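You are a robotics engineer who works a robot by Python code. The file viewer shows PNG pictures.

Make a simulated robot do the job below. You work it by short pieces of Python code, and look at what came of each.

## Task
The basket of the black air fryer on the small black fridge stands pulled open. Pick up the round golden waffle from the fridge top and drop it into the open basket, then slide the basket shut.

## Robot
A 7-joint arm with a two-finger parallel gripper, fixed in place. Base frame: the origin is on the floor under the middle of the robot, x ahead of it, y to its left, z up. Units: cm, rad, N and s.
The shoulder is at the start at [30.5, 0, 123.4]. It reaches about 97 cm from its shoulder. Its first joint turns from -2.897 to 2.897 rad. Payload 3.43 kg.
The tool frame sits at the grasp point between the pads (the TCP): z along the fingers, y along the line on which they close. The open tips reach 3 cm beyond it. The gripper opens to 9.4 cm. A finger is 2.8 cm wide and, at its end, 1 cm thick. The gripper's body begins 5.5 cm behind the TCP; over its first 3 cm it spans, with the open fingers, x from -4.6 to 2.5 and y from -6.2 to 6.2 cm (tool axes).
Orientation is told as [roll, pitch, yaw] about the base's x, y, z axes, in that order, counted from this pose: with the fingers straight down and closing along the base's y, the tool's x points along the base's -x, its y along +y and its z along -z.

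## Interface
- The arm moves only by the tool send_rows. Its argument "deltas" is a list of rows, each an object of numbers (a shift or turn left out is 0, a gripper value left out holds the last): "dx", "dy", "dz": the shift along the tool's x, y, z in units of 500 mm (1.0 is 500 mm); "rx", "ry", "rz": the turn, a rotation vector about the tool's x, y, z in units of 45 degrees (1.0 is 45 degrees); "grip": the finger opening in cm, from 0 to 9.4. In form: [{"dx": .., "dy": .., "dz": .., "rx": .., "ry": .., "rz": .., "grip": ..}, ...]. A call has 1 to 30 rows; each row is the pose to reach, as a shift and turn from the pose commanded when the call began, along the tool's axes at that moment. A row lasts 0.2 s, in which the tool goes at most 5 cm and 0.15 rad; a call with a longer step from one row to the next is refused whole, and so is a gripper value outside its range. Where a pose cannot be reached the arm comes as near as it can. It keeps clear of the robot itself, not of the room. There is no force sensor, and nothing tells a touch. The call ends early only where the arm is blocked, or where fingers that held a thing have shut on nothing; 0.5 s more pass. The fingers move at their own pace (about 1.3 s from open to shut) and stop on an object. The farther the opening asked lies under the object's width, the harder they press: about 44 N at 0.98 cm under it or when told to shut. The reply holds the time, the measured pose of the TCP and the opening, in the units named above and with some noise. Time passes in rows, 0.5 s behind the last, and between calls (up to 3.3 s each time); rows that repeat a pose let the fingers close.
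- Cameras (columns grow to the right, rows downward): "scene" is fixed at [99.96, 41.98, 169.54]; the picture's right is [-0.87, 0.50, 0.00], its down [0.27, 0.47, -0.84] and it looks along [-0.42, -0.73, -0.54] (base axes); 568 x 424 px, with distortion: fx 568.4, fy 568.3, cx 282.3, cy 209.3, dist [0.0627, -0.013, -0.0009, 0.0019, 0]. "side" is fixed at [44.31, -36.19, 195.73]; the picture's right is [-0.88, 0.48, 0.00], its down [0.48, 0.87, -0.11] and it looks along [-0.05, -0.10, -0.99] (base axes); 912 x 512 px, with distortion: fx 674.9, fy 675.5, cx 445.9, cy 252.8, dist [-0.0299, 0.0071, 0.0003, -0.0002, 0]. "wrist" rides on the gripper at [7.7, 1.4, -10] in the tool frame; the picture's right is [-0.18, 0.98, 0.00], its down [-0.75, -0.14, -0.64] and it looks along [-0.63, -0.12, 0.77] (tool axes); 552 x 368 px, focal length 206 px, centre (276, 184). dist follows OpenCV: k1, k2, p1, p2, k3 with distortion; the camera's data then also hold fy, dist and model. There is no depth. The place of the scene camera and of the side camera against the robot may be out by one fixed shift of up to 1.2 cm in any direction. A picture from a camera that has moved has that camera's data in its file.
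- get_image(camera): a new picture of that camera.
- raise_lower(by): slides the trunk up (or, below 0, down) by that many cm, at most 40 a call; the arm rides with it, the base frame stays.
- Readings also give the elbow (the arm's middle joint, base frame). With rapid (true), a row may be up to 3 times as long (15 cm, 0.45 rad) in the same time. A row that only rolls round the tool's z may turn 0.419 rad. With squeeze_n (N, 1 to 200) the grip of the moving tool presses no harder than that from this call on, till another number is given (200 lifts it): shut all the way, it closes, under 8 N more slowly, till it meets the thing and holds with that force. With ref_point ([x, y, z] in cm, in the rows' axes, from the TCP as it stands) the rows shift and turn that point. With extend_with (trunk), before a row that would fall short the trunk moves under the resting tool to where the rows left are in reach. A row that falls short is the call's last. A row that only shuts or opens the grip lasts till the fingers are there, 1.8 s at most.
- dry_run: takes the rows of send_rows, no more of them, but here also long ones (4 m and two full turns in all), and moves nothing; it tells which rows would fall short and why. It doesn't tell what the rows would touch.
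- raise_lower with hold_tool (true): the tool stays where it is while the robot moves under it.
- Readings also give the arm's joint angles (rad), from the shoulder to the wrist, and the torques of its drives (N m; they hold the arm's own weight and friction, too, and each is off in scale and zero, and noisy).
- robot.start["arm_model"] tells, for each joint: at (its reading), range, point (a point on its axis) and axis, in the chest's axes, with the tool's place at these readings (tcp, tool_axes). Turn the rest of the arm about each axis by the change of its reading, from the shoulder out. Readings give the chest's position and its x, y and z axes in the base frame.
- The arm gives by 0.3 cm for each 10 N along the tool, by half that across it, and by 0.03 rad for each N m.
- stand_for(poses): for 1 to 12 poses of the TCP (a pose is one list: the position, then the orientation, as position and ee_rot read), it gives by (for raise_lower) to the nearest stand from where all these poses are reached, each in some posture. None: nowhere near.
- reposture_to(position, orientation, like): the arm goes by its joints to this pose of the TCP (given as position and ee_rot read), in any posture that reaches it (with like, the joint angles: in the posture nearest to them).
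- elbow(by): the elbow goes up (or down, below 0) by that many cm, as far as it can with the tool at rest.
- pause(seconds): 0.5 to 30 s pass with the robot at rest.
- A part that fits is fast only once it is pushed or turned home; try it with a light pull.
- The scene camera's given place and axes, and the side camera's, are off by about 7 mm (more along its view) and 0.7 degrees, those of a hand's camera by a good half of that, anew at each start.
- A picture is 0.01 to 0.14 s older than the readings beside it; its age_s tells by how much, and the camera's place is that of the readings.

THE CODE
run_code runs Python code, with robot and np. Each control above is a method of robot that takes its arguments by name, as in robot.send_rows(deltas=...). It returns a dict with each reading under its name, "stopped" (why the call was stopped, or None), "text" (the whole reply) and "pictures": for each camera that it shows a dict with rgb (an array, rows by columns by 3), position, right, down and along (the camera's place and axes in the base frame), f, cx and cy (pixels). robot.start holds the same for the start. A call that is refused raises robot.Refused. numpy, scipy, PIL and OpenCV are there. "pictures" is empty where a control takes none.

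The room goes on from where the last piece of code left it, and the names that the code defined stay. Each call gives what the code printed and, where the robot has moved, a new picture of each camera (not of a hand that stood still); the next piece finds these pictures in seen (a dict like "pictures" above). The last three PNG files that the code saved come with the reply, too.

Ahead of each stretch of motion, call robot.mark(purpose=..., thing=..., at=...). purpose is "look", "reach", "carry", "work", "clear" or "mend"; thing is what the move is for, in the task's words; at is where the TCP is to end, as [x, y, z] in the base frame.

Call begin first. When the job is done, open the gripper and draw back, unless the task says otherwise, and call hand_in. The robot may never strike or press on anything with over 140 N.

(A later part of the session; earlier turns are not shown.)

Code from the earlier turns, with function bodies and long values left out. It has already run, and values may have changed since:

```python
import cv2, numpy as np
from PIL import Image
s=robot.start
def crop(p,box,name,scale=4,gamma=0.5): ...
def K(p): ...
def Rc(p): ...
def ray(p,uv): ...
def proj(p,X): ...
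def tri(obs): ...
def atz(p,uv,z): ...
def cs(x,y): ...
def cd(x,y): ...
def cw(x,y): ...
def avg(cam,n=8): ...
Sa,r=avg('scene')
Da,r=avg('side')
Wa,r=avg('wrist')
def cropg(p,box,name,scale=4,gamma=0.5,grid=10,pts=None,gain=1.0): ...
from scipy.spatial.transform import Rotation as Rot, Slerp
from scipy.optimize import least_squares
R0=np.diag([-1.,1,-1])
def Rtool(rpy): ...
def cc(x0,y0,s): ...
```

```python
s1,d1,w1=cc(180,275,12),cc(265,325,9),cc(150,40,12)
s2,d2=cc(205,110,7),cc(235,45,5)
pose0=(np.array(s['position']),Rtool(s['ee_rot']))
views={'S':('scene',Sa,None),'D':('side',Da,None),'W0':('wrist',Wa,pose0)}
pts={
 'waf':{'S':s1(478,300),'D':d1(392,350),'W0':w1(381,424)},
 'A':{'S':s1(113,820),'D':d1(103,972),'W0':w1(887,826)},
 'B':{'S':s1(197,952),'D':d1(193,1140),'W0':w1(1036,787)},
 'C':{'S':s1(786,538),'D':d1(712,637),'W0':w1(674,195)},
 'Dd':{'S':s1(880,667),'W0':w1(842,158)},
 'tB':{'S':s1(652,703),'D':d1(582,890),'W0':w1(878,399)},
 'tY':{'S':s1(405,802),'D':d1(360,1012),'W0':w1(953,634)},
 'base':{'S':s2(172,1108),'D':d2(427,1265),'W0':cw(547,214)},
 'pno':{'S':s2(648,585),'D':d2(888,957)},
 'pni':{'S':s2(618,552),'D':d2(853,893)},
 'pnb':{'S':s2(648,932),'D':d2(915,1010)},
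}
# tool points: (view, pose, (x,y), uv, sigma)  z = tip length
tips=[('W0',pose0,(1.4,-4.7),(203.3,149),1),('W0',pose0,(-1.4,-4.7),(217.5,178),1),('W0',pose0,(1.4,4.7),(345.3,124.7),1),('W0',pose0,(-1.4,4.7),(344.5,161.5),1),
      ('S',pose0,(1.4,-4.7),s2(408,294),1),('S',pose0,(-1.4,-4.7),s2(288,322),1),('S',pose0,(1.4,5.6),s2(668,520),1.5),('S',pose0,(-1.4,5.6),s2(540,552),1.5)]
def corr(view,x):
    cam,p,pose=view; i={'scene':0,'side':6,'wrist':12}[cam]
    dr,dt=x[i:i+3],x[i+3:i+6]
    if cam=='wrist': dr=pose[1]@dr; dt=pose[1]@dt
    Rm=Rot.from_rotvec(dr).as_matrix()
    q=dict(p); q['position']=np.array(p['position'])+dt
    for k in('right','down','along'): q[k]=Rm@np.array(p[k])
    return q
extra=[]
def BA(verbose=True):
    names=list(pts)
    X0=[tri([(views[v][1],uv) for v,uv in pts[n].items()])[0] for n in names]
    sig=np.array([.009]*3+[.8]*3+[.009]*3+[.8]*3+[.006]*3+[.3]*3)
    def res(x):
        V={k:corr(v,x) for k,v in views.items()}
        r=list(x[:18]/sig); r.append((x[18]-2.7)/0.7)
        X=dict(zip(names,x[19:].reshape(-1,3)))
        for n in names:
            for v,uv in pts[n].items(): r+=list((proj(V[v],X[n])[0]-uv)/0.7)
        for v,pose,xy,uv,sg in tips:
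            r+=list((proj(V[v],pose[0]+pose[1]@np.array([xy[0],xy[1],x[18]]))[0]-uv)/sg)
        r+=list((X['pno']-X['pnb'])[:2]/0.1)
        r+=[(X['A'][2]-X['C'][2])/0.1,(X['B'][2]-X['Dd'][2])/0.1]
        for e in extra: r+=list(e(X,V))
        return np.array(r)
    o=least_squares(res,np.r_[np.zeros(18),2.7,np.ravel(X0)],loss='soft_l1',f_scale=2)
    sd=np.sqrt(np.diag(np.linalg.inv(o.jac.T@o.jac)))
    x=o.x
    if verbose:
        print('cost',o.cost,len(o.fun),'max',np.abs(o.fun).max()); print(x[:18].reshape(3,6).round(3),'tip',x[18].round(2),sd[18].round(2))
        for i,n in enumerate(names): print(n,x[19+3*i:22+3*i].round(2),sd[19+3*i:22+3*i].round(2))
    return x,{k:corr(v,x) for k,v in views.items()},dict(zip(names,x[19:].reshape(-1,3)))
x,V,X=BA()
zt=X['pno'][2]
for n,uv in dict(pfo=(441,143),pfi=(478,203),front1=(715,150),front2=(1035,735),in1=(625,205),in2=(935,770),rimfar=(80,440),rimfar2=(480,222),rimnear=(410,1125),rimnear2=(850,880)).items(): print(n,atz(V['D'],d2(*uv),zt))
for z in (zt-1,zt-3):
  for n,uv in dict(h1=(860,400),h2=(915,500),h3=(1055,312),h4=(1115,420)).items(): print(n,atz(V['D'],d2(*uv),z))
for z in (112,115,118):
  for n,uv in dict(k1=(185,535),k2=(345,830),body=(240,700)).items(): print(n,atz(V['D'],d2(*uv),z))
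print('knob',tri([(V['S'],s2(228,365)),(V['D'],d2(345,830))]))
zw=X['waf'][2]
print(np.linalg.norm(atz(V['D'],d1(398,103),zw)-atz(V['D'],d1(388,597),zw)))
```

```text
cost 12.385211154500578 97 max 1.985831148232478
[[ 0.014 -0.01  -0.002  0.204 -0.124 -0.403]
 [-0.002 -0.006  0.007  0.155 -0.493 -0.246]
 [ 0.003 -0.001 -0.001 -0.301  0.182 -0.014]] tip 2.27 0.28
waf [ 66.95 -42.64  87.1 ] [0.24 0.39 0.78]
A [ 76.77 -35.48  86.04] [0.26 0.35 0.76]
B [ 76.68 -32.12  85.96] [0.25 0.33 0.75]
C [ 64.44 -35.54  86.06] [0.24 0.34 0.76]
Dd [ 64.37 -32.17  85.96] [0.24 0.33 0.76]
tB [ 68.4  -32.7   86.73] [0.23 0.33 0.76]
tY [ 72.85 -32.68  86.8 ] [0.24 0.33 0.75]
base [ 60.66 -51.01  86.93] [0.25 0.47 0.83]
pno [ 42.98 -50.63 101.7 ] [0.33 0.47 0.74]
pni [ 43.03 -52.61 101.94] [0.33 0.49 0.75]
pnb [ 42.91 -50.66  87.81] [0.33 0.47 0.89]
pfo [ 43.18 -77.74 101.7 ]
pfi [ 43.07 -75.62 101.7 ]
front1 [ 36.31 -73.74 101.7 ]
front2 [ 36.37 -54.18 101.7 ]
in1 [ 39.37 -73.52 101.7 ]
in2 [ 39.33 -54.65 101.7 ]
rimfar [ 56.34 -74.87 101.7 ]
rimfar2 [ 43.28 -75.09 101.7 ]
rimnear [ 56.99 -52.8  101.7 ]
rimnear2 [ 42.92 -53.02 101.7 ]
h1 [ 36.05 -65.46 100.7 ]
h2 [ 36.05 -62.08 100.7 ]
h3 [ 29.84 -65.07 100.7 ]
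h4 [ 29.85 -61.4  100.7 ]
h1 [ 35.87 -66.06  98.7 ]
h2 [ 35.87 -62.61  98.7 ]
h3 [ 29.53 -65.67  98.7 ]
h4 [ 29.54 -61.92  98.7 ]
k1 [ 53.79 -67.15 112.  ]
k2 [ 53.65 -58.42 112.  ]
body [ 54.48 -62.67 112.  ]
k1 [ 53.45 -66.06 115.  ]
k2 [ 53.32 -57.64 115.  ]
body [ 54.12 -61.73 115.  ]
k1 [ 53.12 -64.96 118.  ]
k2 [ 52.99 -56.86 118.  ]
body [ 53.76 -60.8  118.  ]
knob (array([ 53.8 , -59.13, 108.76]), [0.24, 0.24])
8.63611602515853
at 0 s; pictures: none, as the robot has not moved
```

```python
cmd=[np.array(s['position'],float),Rtool([0,0,0])]
def mkrows(poses,base=None):
    p0,Q0=base or cmd; rows=[]
    for p,Q,g in poses:
        d=Q0.T@(np.array(p)-p0)/50; rv=Rot.from_matrix(Q0.T@Q).as_rotvec()/(np.pi/4)
        row=dict(dx=d[0],dy=d[1],dz=d[2],rx=rv[0],ry=rv[1],rz=rv[2]); row={k:float(v) for k,v in row.items()}
        if g is not None: row['grip']=float(g)
        rows.append(row)
    return rows
def steps(poses):
    P=[cmd[0]]+[np.array(p[0]) for p in poses];Q=[cmd[1]]+[p[1] for p in poses]
    return max(np.linalg.norm(P[i+1]-P[i]) for i in range(len(poses))),max(Rot.from_matrix(Q[i].T@Q[i+1]).magnitude() for i in range(len(poses)))
def go(poses,**kw):
    r=robot.send_rows(deltas=mkrows(poses),**kw)
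    cmd[0]=np.array(poses[-1][0],float);cmd[1]=poses[-1][1]
    print(r['stopped']);print(r['text']);return r
def sm(t): t=np.clip(t,0,1);return t*t*(3-2*t)
def bez(C,t):
    C=[np.array(c,float) for c in C]
    while len(C)>1: C=[a*(1-t)+b*t for a,b in zip(C,C[1:])]
    return C[0]
N=19
path1=[(bez([cmd[0],[67,-30,122],[66.9,-42.4,110],[66.9,-42.4,95.5]],sm(i/N)),Rtool([0,0,-np.pi/2*sm(i/17)]),9.4) for i in range(1,N+1)]
print(steps(path1))
r=robot.dry_run(deltas=mkrows(path1));print(r)
later=path1+[([66.9,-42.4,88],Rtool([0,0,-np.pi/2]),None),([66,-41,100],Rtool([0,0,-np.pi/2]),None),([48,-43,110],Rtool([0,0,-.6]),None),([45.5,-64,110],Rtool([0,0,0]),None),([46,-64,96],Rtool([0,0,0]),None),([45,-64,108],Rtool([0,0,0]),None),([25,-64,108],Rtool([0,-.2,0]),None),([25,-64,97],Rtool([0,-.2,0]),None),([45,-64,97],Rtool([0,-.2,0]),None)]
r=robot.dry_run(deltas=mkrows(later));print(r)
```

```text
(np.float64(3.606125996526751), 0.13843981467579713)
{'stopped': None, 'text': 'every row is in reach', 'every row is in reach': '', 'pictures': {}}
{'stopped': None, 'text': "would fall short: row 26, 27, 28 (row 26: the arm would meet the robot's body; short by 11.0 cm and 0.122 rad; another posture of the arm reaches the last pose; with extend_with the robot looks for a place from which the rows are in reach)", 'would fall short': "row 26, 27, 28 (row 26: the arm would meet the robot's body; short by 11.0 cm and 0.122 rad; another posture of the arm reaches the last pose; with extend_with the robot looks for a place from which the rows are in reach)", 'pictures': {}}
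at 0 s; pictures: scene, wrist, side
```

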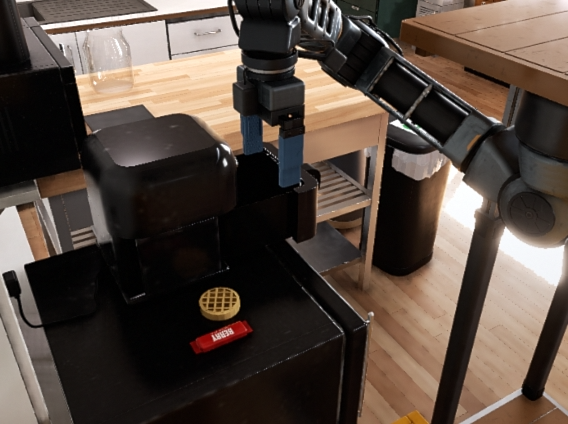

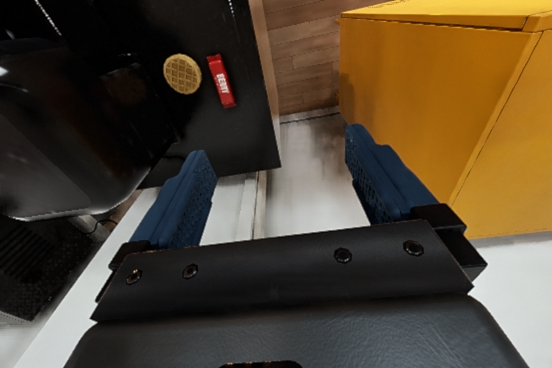

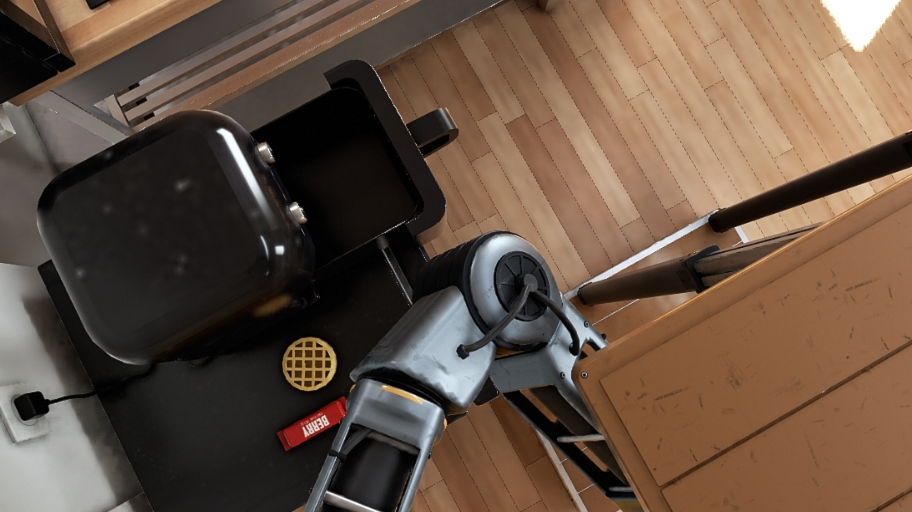

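```python
pre=[path1[i] for i in (4,9,14,18)]+later[19:25]
for pitch in (0,-.2,.2):
  for roll in (0,-.3,-.6):
    for yaw in (0,):
      Q=Rtool([roll,pitch,yaw])
      L=pre+[([38,-64,108],Q,None),([32,-64,107],Q,None),([26,-64,105],Q,None),([25,-64,101],Q,None),([25,-64,97],Q,None),([35,-64,97],Q,None),([45,-64,97],Q,None)]
      print(pitch,roll,yaw,Q[:,2].round(2),robot.dry_run(deltas=mkrows(L))['text'])
```

```text
0 0 0 [ 0.  0. -1.] would fall short: row 12, 13, 14, 15 (row 12: the arm would meet the robot's body; short by 2.0 cm and 0.0 rad; another posture of the arm reaches the last pose; with extend_with the robot looks for a place from which the rows are in reach)
0 -0.3 0 [ 0.   -0.3  -0.96] would fall short: row 11, 12, 13, 14, 15, 16 (row 11: the arm would meet the robot's body; short by 1.5 cm and 0.07 rad; another posture of the arm reaches the last pose; with extend_with the robot looks for a place from which the rows are in reach)
0 -0.6 0 [ 0.   -0.56 -0.83] would fall short: row 11, 12 (row 11: the arm would meet the robot's body; short by 2.9 cm and 0.262 rad; another posture of the arm reaches the last pose; with extend_with the robot looks for a place from which the rows are in reach)
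-0.2 0 0 [ 0.2   0.   -0.98] would fall short: row 12, 13, 14, 15, 16 (row 12: the arm would meet the robot's body; short by 5.9 cm and 0.0 rad; another posture of the arm reaches the last pose; with extend_with the robot looks for a place from which the rows are in reach)
-0.2 -0.3 0 [ 0.19 -0.3  -0.94] would fall short: row 11, 12, 13, 14, 15 (row 11: the arm would meet the robot's body; short by 2.8 cm and 0.14 rad; another posture of the arm reaches the last pose; with extend_with the robot looks for a place from which the rows are in reach)
-0.2 -0.6 0 [ 0.16 -0.56 -0.81] would fall short: row 11 (row 11: the arm would meet the robot's body; short by 3.8 cm and 0.332 rad; another posture of the arm reaches the last pose; with extend_with the robot looks for a place from which the rows are in reach)
0.2 0 0 [-0.2   0.   -0.98] would fall short: row 13 (row 13: the arm would meet the robot's body; short by 4.5 cm and 0.0 rad; another posture of the arm reaches the last pose; with extend_with the robot looks for a place from which the rows are in reach)
0.2 -0.3 0 [-0.19 -0.3  -0.94] would fall short: row 12, 13, 14, 15, 16 (row 12: the arm would meet the robot's body; short by 4.5 cm and 0.0 rad; another posture of the arm reaches the last pose; with extend_with the robot looks for a place from which the rows are in reach)
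0.2 -0.6 0 [-0.16 -0.56 -0.81] would fall short: row 11, 12 (row 11: the arm would meet the robot's body; short by 1.8 cm and 0.157 rad; another posture of the arm reaches the last pose; with extend_with the robot looks for a place from which the rows are in reach)
at 0 s; pictures: scene, wrist, side
```

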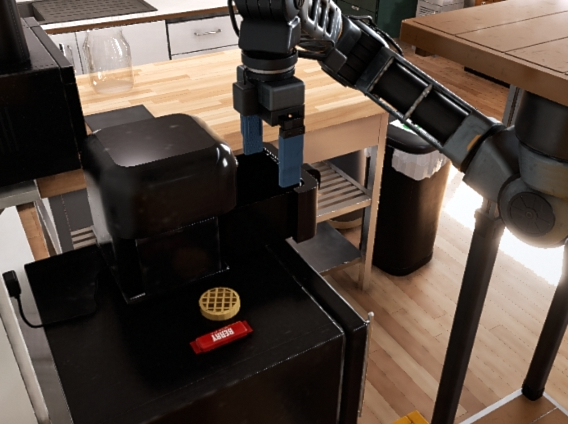

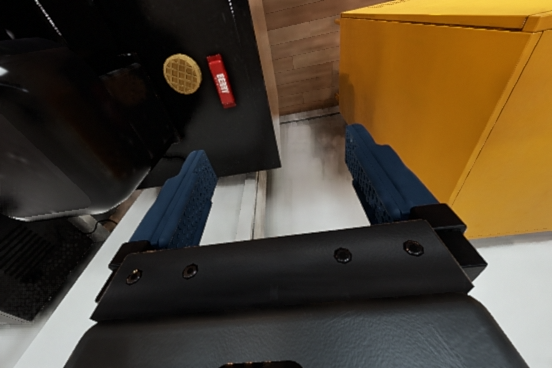

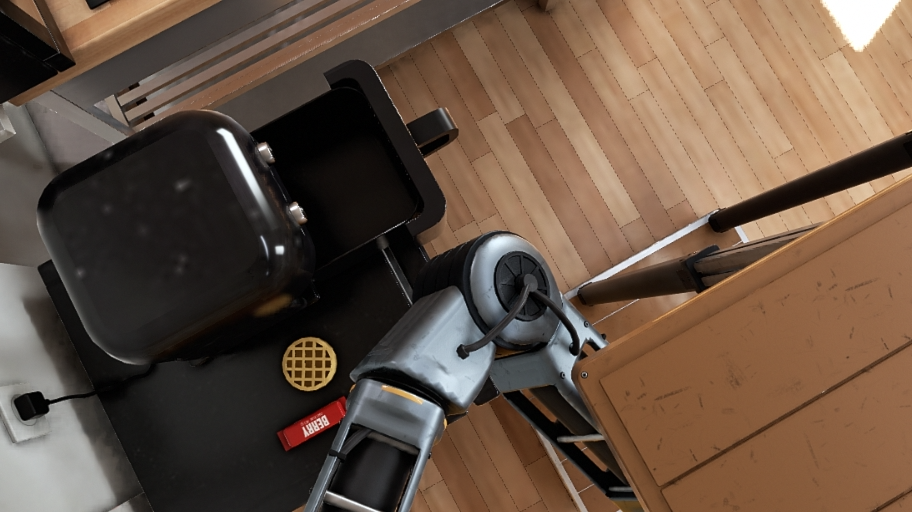

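```python
robot.mark(purpose='reach',thing='round golden waffle',at=[66.9,-42.6,88.0])
r1=go(path1)
```

```text
None
time_s: 4.9
position: [66.76, -42.43, 95.66]
ee_rot: [0.002, -0.002, -1.573]
grip_width: 9.38
joint angles: [1.658, 1.503, -1.679, 1.707, 1.485, -1.471, 1.63]
joint torques: [0.49, 23.13, 11.5, 0.65, 0.0, 0.01, 0.0]
elbow: [31.1, -40.4, 120.27]
joints allow a turn about the tool's z of: [1.396, -4.538]
trunk travel left (down, up): [-34.9, 14.1]
chest position: [30.55, -0.0, 123.18]
chest axes: [[1.0, 0.0, -0.0013], [0.0, 1.0, 0.0009], [0.0013, -0.0009, 1.0]]
at 5 s; pictures: scene, wrist, side
```

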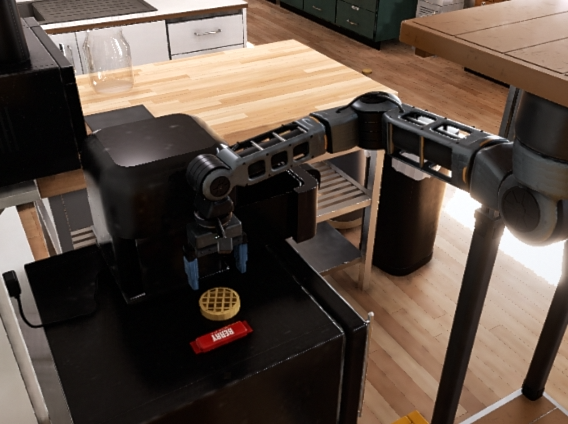

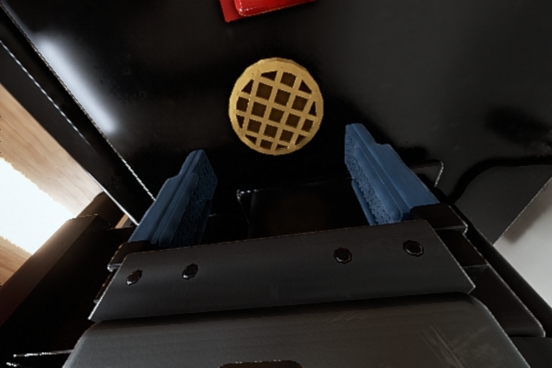

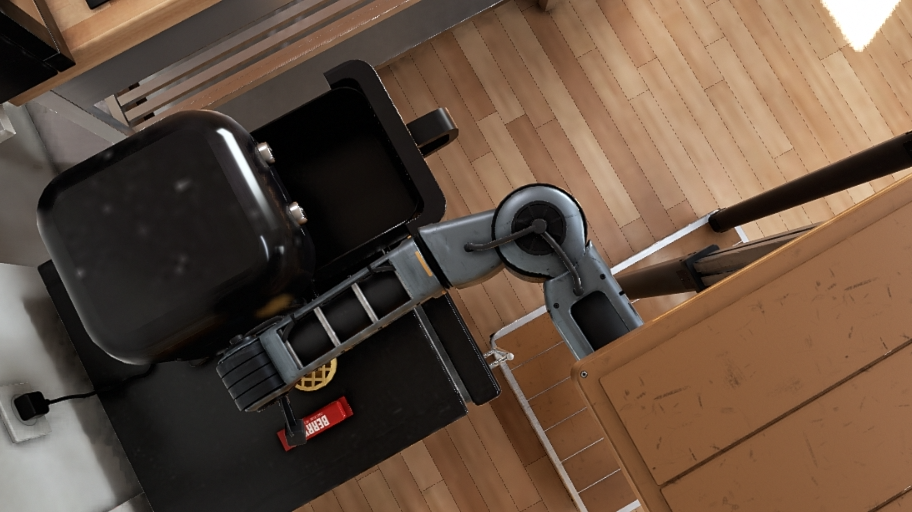

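```python
S1,_=avg('scene');D1,_=avg('side');W1,_=avg('wrist')
print(W1['position'],W1['along'],W1['right'])
cropg(W1,(205,0,345,170),'a.png',8,0.7,pts=proj(corr(('wrist',W1,(np.array(r1['position']),Rtool(r1['ee_rot']))),x),[X['waf'],X['C']]))
cropg(S1,(170,140,335,325),'b.png',7,0.5)
cropg(W1,(100,130,470,240),'c.png',4,0.5)
```

```text
[ 68.03 -34.64 105.6 ] [-0.1174 -0.6327 -0.7654] [ 0.9827 -0.1854  0.0025]
at 5 s; pictures: a.png, b.png, c.png
```

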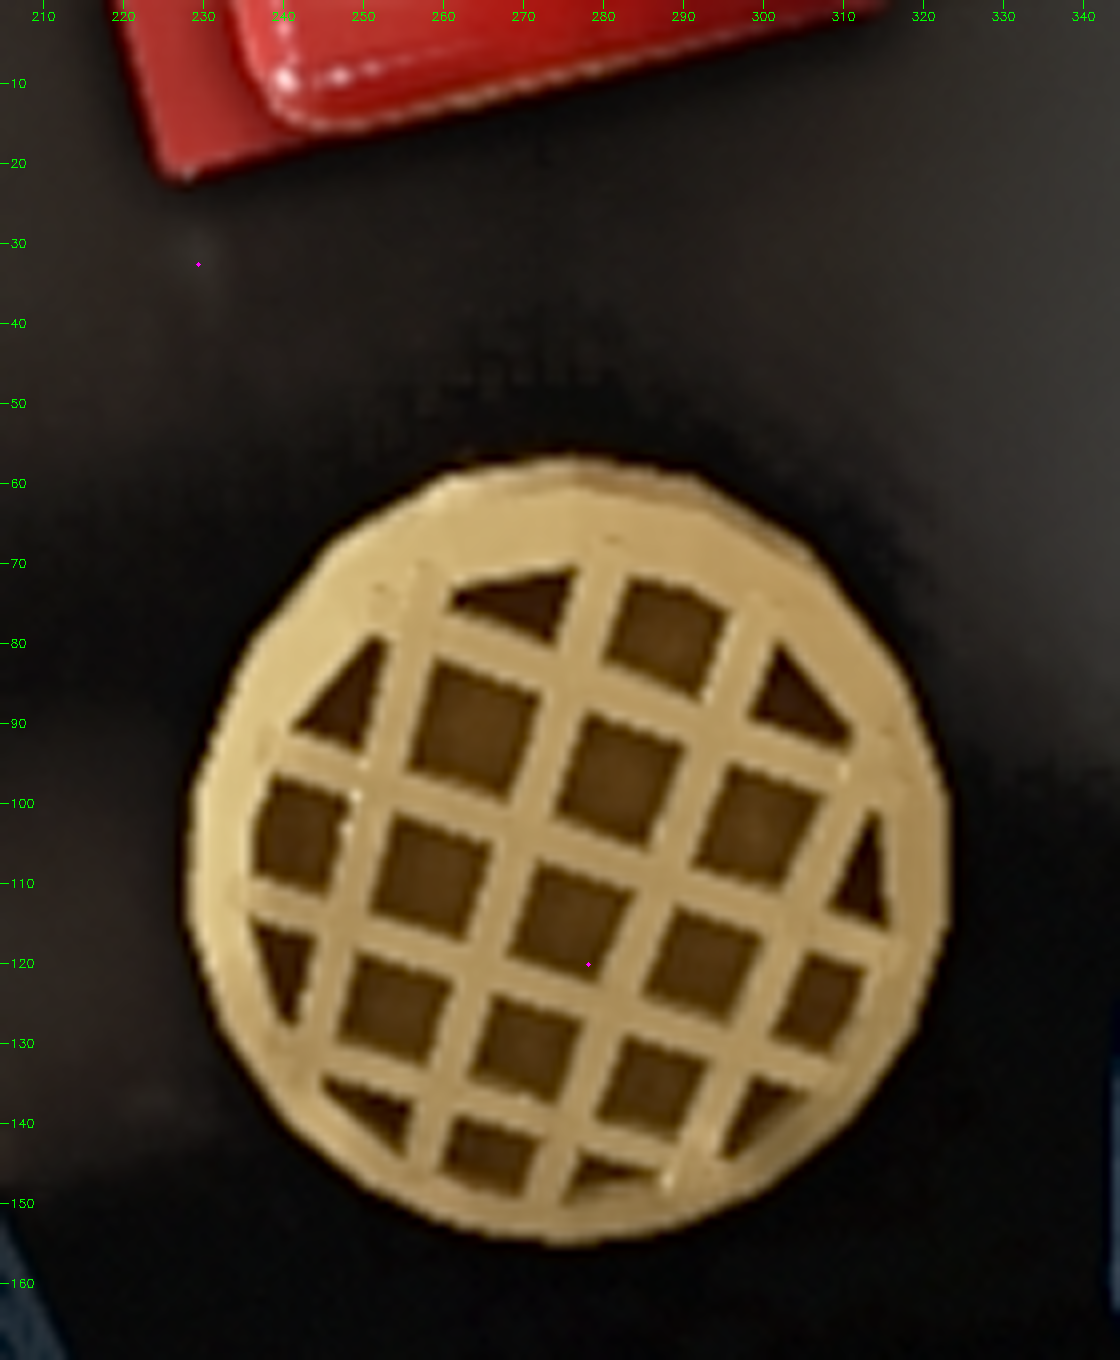

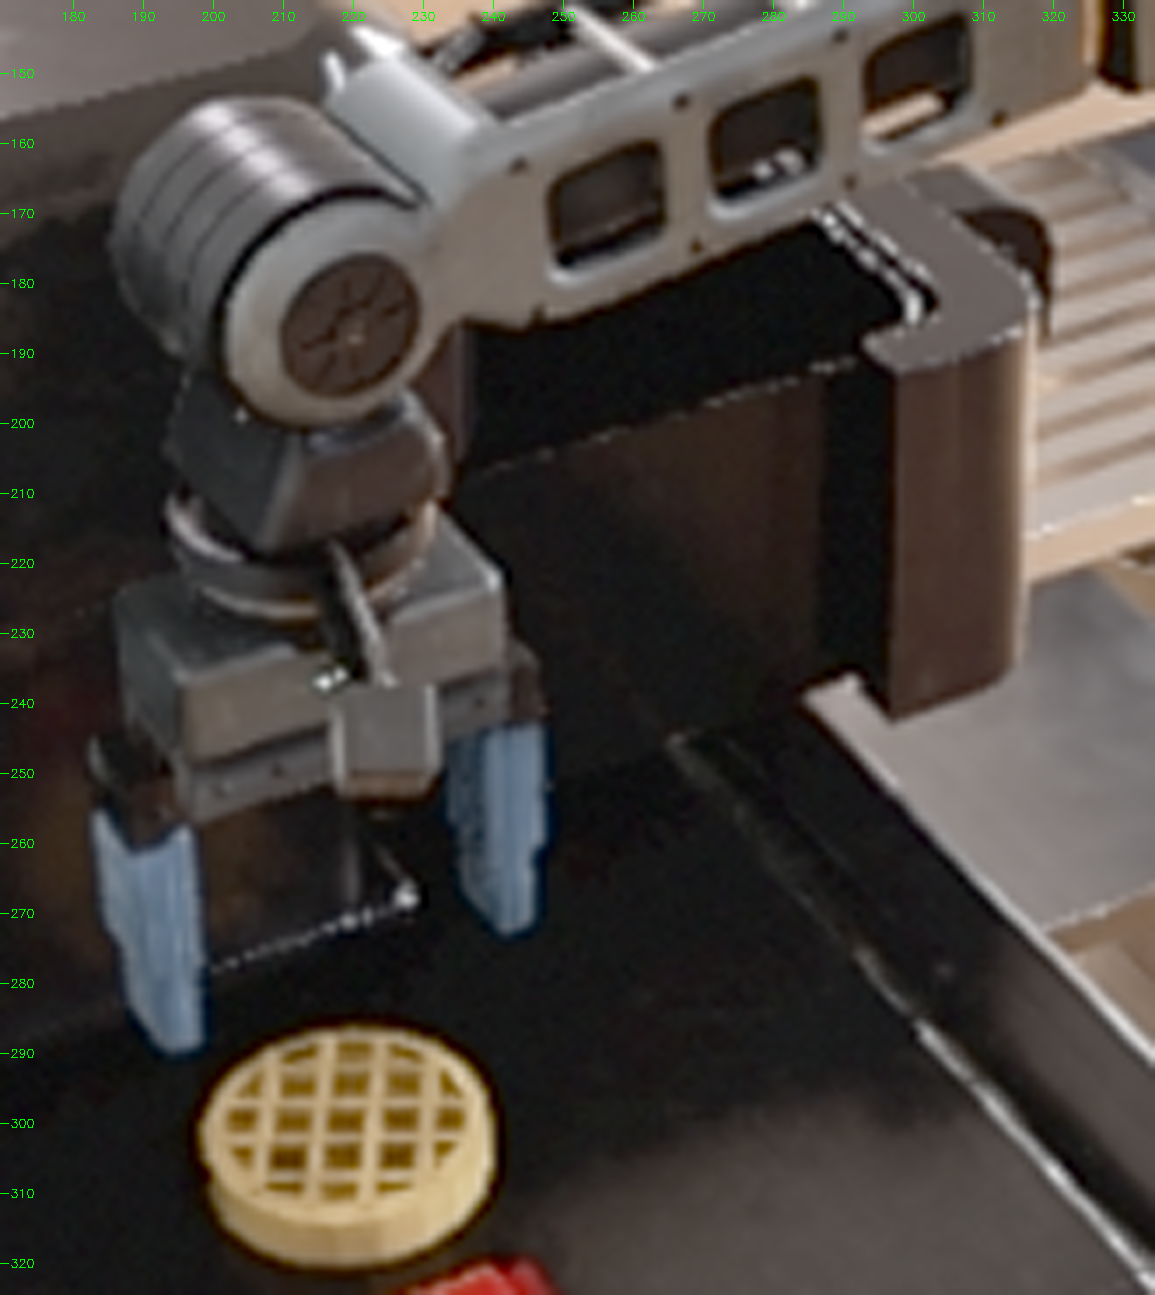

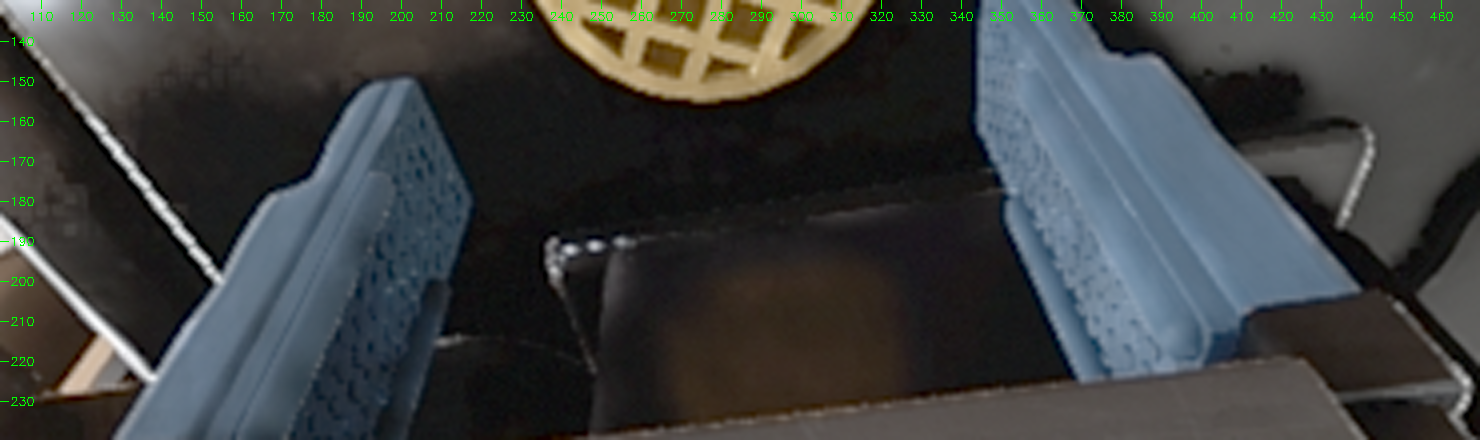

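```python
pose1=(np.array(r1['position']),Rtool(r1['ee_rot']))
views['W1']=('wrist',W1,pose1)
w2=cc(205,0,8);w3=cc(100,130,4);s3=cc(170,140,7)
pts['waf']['W1']=w2(571,921);pts['C']['W1']=w2(163,188);pts['base']['W1']=w3(545,238)
pts['c1']={'W1':w2(474,728),'D':d1(482,444),'S':s1(562,363)}
pts['c2']={'W1':w2(757,828),'D':d1(300,443),'S':s1(375,364)}
pts['c3']={'W1':w2(394,1006),'D':d1(484,258),'S':s1(573,238)}
pts['c4']={'W1':w2(651,1087),'D':d1(301,258),'S':s1(393,240)}
tips+= [('S',pose1,(1.4,4.7),s3(205,1048),1),('S',pose1,(1.4,-4.7),s3(500,938),1),('S',pose1,(-1.4,-4.7),s3(463,893),1)]
extra=[lambda X,V:[(X[k][2]-X['waf'][2])/0.05 for k in('c1','c2','c3','c4')]]
x,V,X=BA()
zw=X['waf'][2]
# far rim of the top face in the wrist picture
rim=np.array([atz(V['W1'],w2(*uv),zw)[:2] for uv in [(186,900),(218,1025),(280,1125),(365,1190),(465,1230),(570,1247),(670,1235),(765,1196),(850,1125),(915,1030),(948,915)]])
o=least_squares(lambda c:np.linalg.norm(rim-c[:2],axis=1)-c[2],[66,-42,4]);print(o.x,o.fun.round(2))
for dz in (1.2,1.5,1.8):
    a=np.linspace(0,2*np.pi,200);c=np.c_[o.x[0]+o.x[2]*np.cos(a),o.x[1]+o.x[2]*np.sin(a),0*a+zw-dz]
    print(dz,proj(V['S'],c)[:,1].max(),s1(460,552),proj(V['W1'],c)[:,1].min(),w2(570,455))
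print('cam in tool',pose1[1].T@(W1['position']-pose1[0]),pose0[1].T@(Wa['position']-pose0[0]))
```

```text
cost 19.052665689585954 137 max 2.4022960634882145
[[ 0.015 -0.006 -0.005  0.485 -0.402 -0.45 ]
 [ 0.002 -0.006  0.004  0.388 -0.22  -0.957]
 [-0.005 -0.001 -0.004 -0.289  0.065 -0.094]] tip 2.23 0.28
waf [ 66.93 -41.9   87.75] [0.06 0.11 0.37]
A [ 76.65 -34.88  86.67] [0.11 0.13 0.37]
B [ 76.56 -31.55  86.59] [0.11 0.13 0.39]
C [ 64.46 -34.94  86.69] [0.07 0.06 0.36]
Dd [ 64.37 -31.62  86.59] [0.13 0.17 0.39]
tB [ 68.36 -32.11  87.39] [0.1  0.12 0.4 ]
tY [ 72.77 -32.1   87.44] [0.1  0.13 0.4 ]
base [ 60.65 -50.09  87.4 ] [0.1  0.18 0.39]
pno [ 43.2  -49.72 102.38] [0.19 0.22 0.45]
pni [ 43.25 -51.69 102.6 ] [0.2  0.25 0.46]
pnb [ 43.13 -49.73  88.63] [0.19 0.22 0.49]
c1 [ 66.33 -39.71  87.75] [0.06 0.09 0.37]
c2 [ 69.1  -41.26  87.75] [0.06 0.1  0.37]
c3 [ 64.78 -42.5   87.75] [0.07 0.11 0.37]
c4 [ 67.54 -44.05  87.75] [0.07 0.13 0.37]
[ 66.91582222 -41.90475739   4.22537396] [-0.01  0.    0.05 -0.01 -0.05 -0.01  0.01  0.03  0.   -0.   -0.01]
1.2 318.0934787529548 (217.875, 320.5416666666667) 57.38384751967291 (275.8125, 56.4375)
1.5 319.16900106731737 (217.875, 320.5416666666667) 56.74569263460279 (275.8125, 56.4375)
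1.8 320.2416024657182 (217.875, 320.5416666666667) 56.124830822807695 (275.8125, 56.4375)
cam in tool [ 7.77288418  1.27273893 -9.9530401 ] [ 7.77        1.30004935 -9.95130502]
at 5 s; pictures: none, as the robot has not moved
```

```python
Qg=Rtool([0,0,-np.pi/2]);N=7
robot.mark(purpose='reach',thing='round golden waffle',at=[67.0,-41.9,88.7])
p=[(bez([cmd[0],[67.0,-41.9,93.5],[67.0,-41.9,91],[67.0,-41.9,88.7]],sm(i/N)),Qg,None) for i in range(1,N+1)]
r2=go(p)
W2,_=avg('wrist',4);S2,_=avg('scene',4)
cropg(W2,(130,60,450,260),'a.png',4,0.6)
cropg(S2,(170,240,280,360),'b.png',8,0.5)
```

```text
None
time_s: 6.8
position: [66.82, -41.79, 88.88]
ee_rot: [0.001, 0.004, -1.572]
grip_width: 9.38
joint angles: [1.642, 1.414, -1.759, 1.667, 1.395, -1.4, 1.627]
joint torques: [0.15, 22.25, 10.76, 0.92, -0.12, 0.14, -0.01]
elbow: [31.53, -39.95, 116.19]
joints allow a turn about the tool's z of: [1.396, -4.538]
trunk travel left (down, up): [-34.9, 14.1]
chest position: [30.56, -0.13, 123.3]
chest axes: [[1.0, 0.0, -0.0013], [0.0, 1.0, 0.0009], [0.0013, -0.0009, 1.0]]
at 7 s; pictures: scene, wrist, side, a.png, b.png
```

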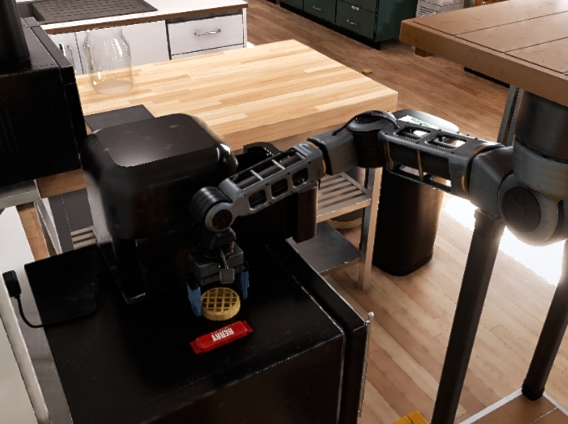

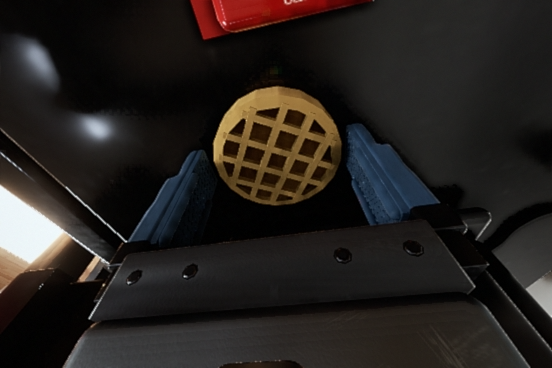

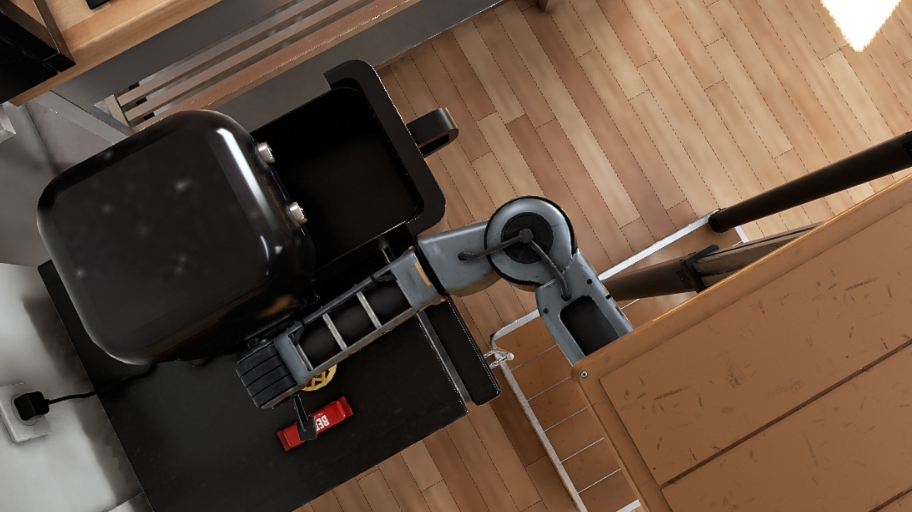

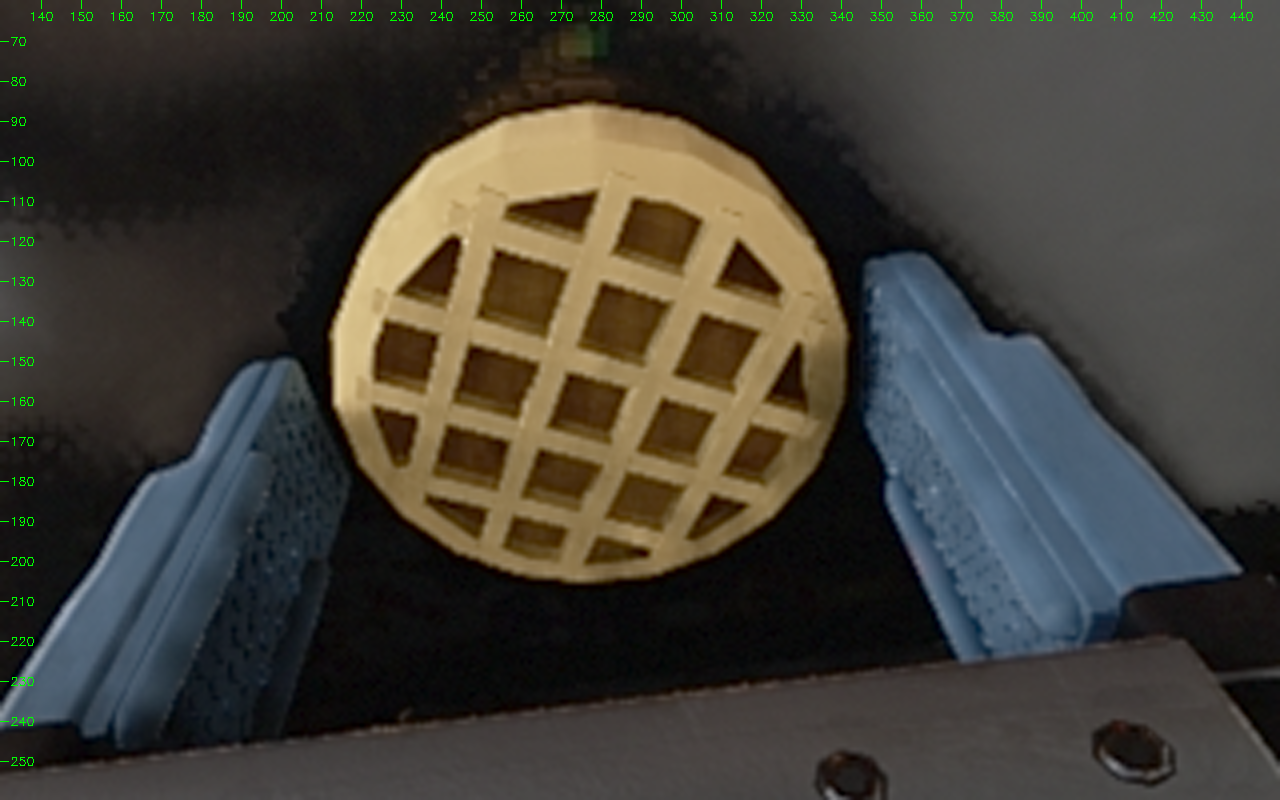

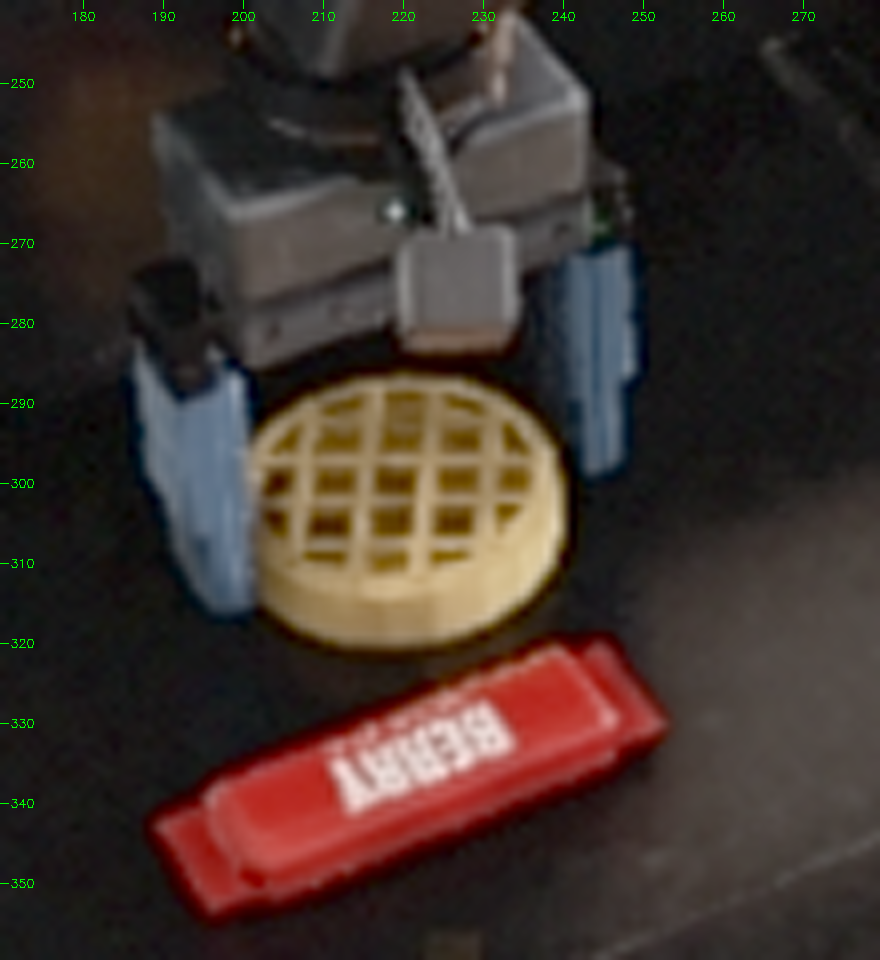

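```python
pose2=(np.array(r2['position']),Rtool(r2['ee_rot']))
views['W2']=('wrist',W2,pose2);w4=cc(130,60,4);s4=cc(170,240,8)
for k,uv in dict(waf=(590,408),c1=(524,292),c2=(719,354),c3=(471,458),c4=(646,500)).items(): pts[k]['W2']=w4(*uv)
tips+=[('S',pose2,(1.4,4.7),s4(256,612),1),('S',pose2,(1.4,-4.7),s4(585,481),1)]
x,V,X=BA()
depth=X['waf'][2]-(pose2[0][2]-x[18]);print('tips below waffle top',depth)
if depth>0.9:
    r3=go([(cmd[0],cmd[1],0.0)],squeeze_n=12)
```

```text
cost 25.06711121109258 151 max 1.9507326376166831
[[ 0.018 -0.005 -0.004  0.568 -0.225 -0.292]
 [ 0.002 -0.005  0.006  0.288 -0.286 -0.59 ]
 [-0.008  0.001 -0.005 -0.306  0.006 -0.07 ]] tip 2.34 0.27
waf [ 66.92 -42.02  87.23] [0.05 0.09 0.3 ]
A [ 76.64 -34.89  86.29] [0.1  0.13 0.33]
B [ 76.56 -31.56  86.19] [0.11 0.13 0.34]
C [ 64.39 -34.92  86.32] [0.06 0.06 0.32]
Dd [ 64.3  -31.64  86.19] [0.12 0.17 0.35]
tB [ 68.31 -32.13  86.99] [0.1  0.12 0.35]
tY [ 72.74 -32.11  87.04] [0.1  0.13 0.35]
base [ 60.57 -50.24  87.07] [0.1  0.17 0.36]
pno [ 43.02 -49.93 102.  ] [0.17 0.21 0.41]
pni [ 43.07 -51.91 102.22] [0.19 0.23 0.43]
pnb [ 42.94 -49.94  88.15] [0.17 0.2  0.45]
c1 [ 66.3  -39.79  87.22] [0.05 0.08 0.3 ]
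c2 [ 69.12 -41.37  87.23] [0.05 0.09 0.3 ]
c3 [ 64.71 -42.65  87.23] [0.06 0.09 0.3 ]
c4 [ 67.56 -44.2   87.22] [0.05 0.1  0.3 ]
tips below waffle top 0.6874140850207908
at 7 s; pictures: none, as the robot has not moved
```

```python
robot.mark(purpose='reach',thing='round golden waffle',at=[67.0,-42.0,88.15])
g=np.array([67.0,-42.0,88.15])
r3=go([(g,Qg,None),(g,Qg,0.0)],squeeze_n=12)
W3,_=avg('wrist',4)
cropg(W3,(130,60,450,260),'a.png',4,0.6)
zt=X['pno'][2]
for n,uv in dict(pfo=(441,143),pfi=(478,203),front1=(715,150),front2=(1035,735),in1=(625,205),in2=(935,770),rimfar=(80,440),rimfar2=(480,222),rimnear=(410,1125),rimnear2=(850,880)).items(): print(n,atz(V['D'],d2(*uv),zt))
print('knob',tri([(V['S'],s2(228,365)),(V['D'],d2(345,830))]))
for z in (103,109,113):
  for n,uv in dict(k1=(185,535),k2=(345,830),body=(240,700)).items(): print(n,atz(V['D'],d2(*uv),z))
```

```text
None
time_s: 11.0
position: [66.75, -41.95, 88.3]
ee_rot: [0.004, -0.001, -1.571]
grip_width: 5.43
joint angles: [1.644, 1.403, -1.763, 1.665, 1.381, -1.395, 1.623]
joint torques: [0.26, 21.43, 10.17, 1.15, -0.08, 0.06, 0.03]
elbow: [31.17, -39.81, 115.73]
joints allow a turn about the tool's z of: [1.396, -4.538]
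trunk travel left (down, up): [-34.9, 14.1]
chest position: [30.55, -0.13, 123.3]
chest axes: [[1.0, 0.0, -0.0012], [0.0, 1.0, 0.0009], [0.0012, -0.0009, 1.0]]
pfo [ 43.17 -76.8  102.  ]
pfi [ 43.06 -74.7  102.  ]
front1 [ 36.37 -72.82 102.  ]
front2 [ 36.46 -53.44 102.  ]
in1 [ 39.39 -72.61 102.  ]
in2 [ 39.39 -53.91 102.  ]
rimfar [ 56.22 -73.97 102.  ]
rimfar2 [ 43.27 -74.17 102.  ]
rimnear [ 56.92 -52.11 102.  ]
rimnear2 [ 42.96 -52.31 102.  ]
knob (array([ 53.8 , -58.46, 108.92]), [0.19, 0.19])
k1 [ 54.73 -69.69 103.  ]
k2 [ 54.6  -60.09 103.  ]
body [ 55.5  -64.76 103.  ]
k1 [ 54.07 -67.53 109.  ]
k2 [ 53.95 -58.55 109.  ]
body [ 54.79 -62.91 109.  ]
k1 [ 53.63 -66.09 113.  ]
k2 [ 53.52 -57.52 113.  ]
body [ 54.32 -61.69 113.  ]
at 11 s; pictures: scene, wrist, side, a.png
```

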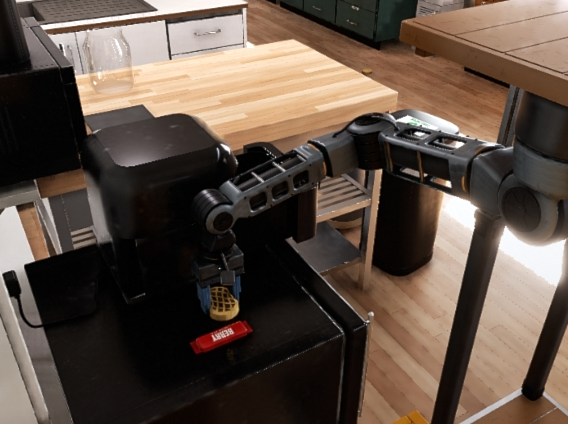

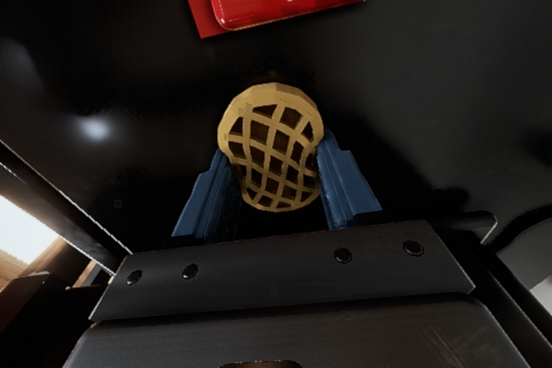

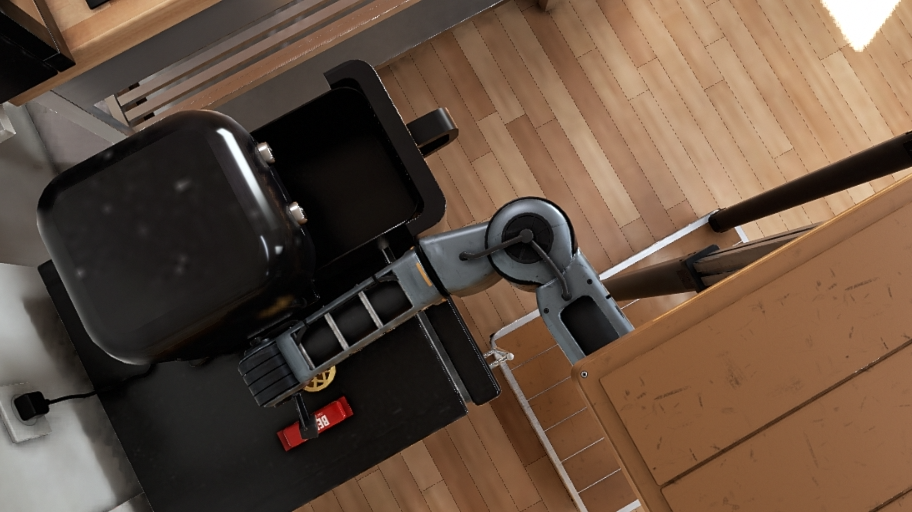

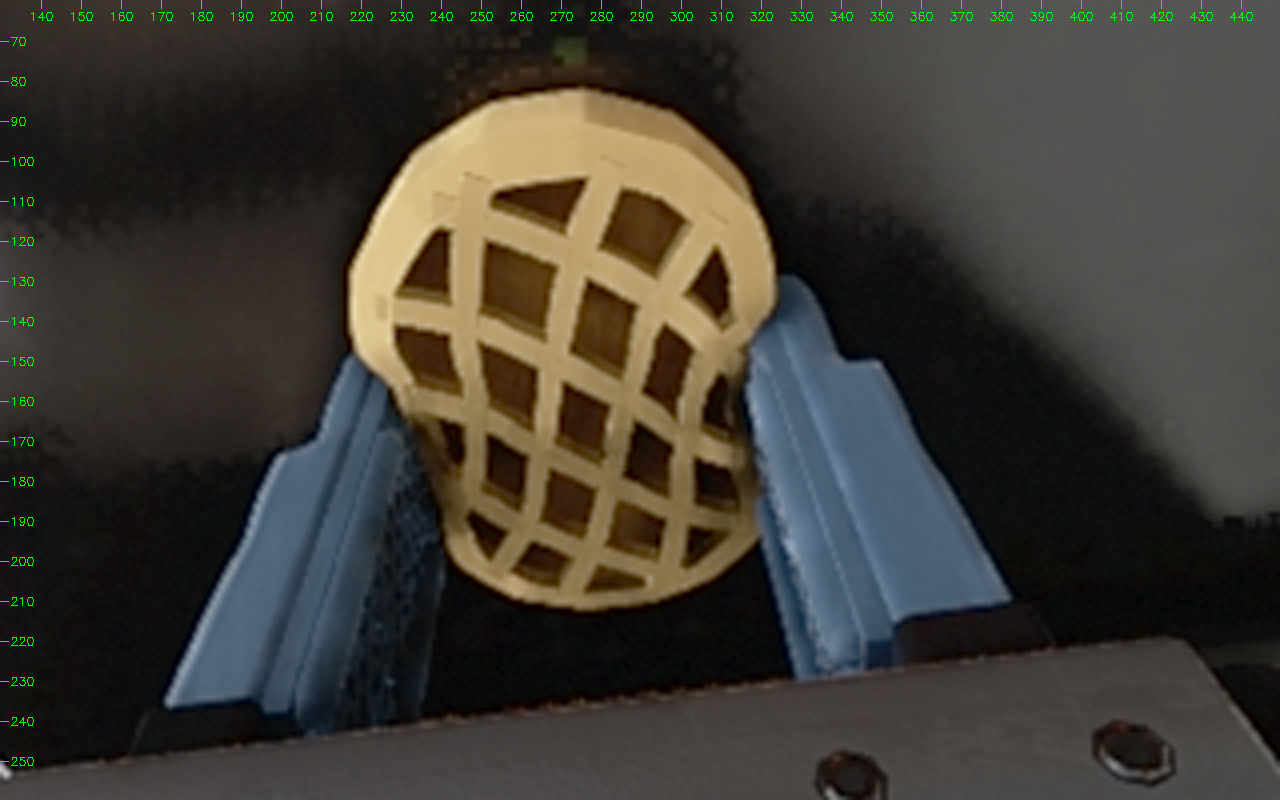

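```python
robot.mark(purpose='mend',thing='round golden waffle',at=[67.0,-42.0,88.15])
r4=go([(g,Qg,7.2)])
W4,_=avg('wrist',4)
cropg(W4,(130,60,450,260),'a.png',4,0.6)
```

```text
None
time_s: 11.7
position: [66.81, -41.91, 88.27]
ee_rot: [0.003, -0.001, -1.571]
grip_width: 7.23
joint angles: [1.644, 1.401, -1.763, 1.662, 1.381, -1.396, 1.623]
joint torques: [0.31, 22.39, 10.9, 1.15, -0.08, 0.12, 0.04]
elbow: [31.72, -39.86, 116.0]
joints allow a turn about the tool's z of: [1.396, -4.538]
trunk travel left (down, up): [-34.9, 14.1]
chest position: [30.56, -0.13, 123.3]
chest axes: [[1.0, 0.0, -0.0013], [0.0, 1.0, 0.0009], [0.0013, -0.0009, 1.0]]
at 12 s; pictures: scene, wrist, side, a.png
```

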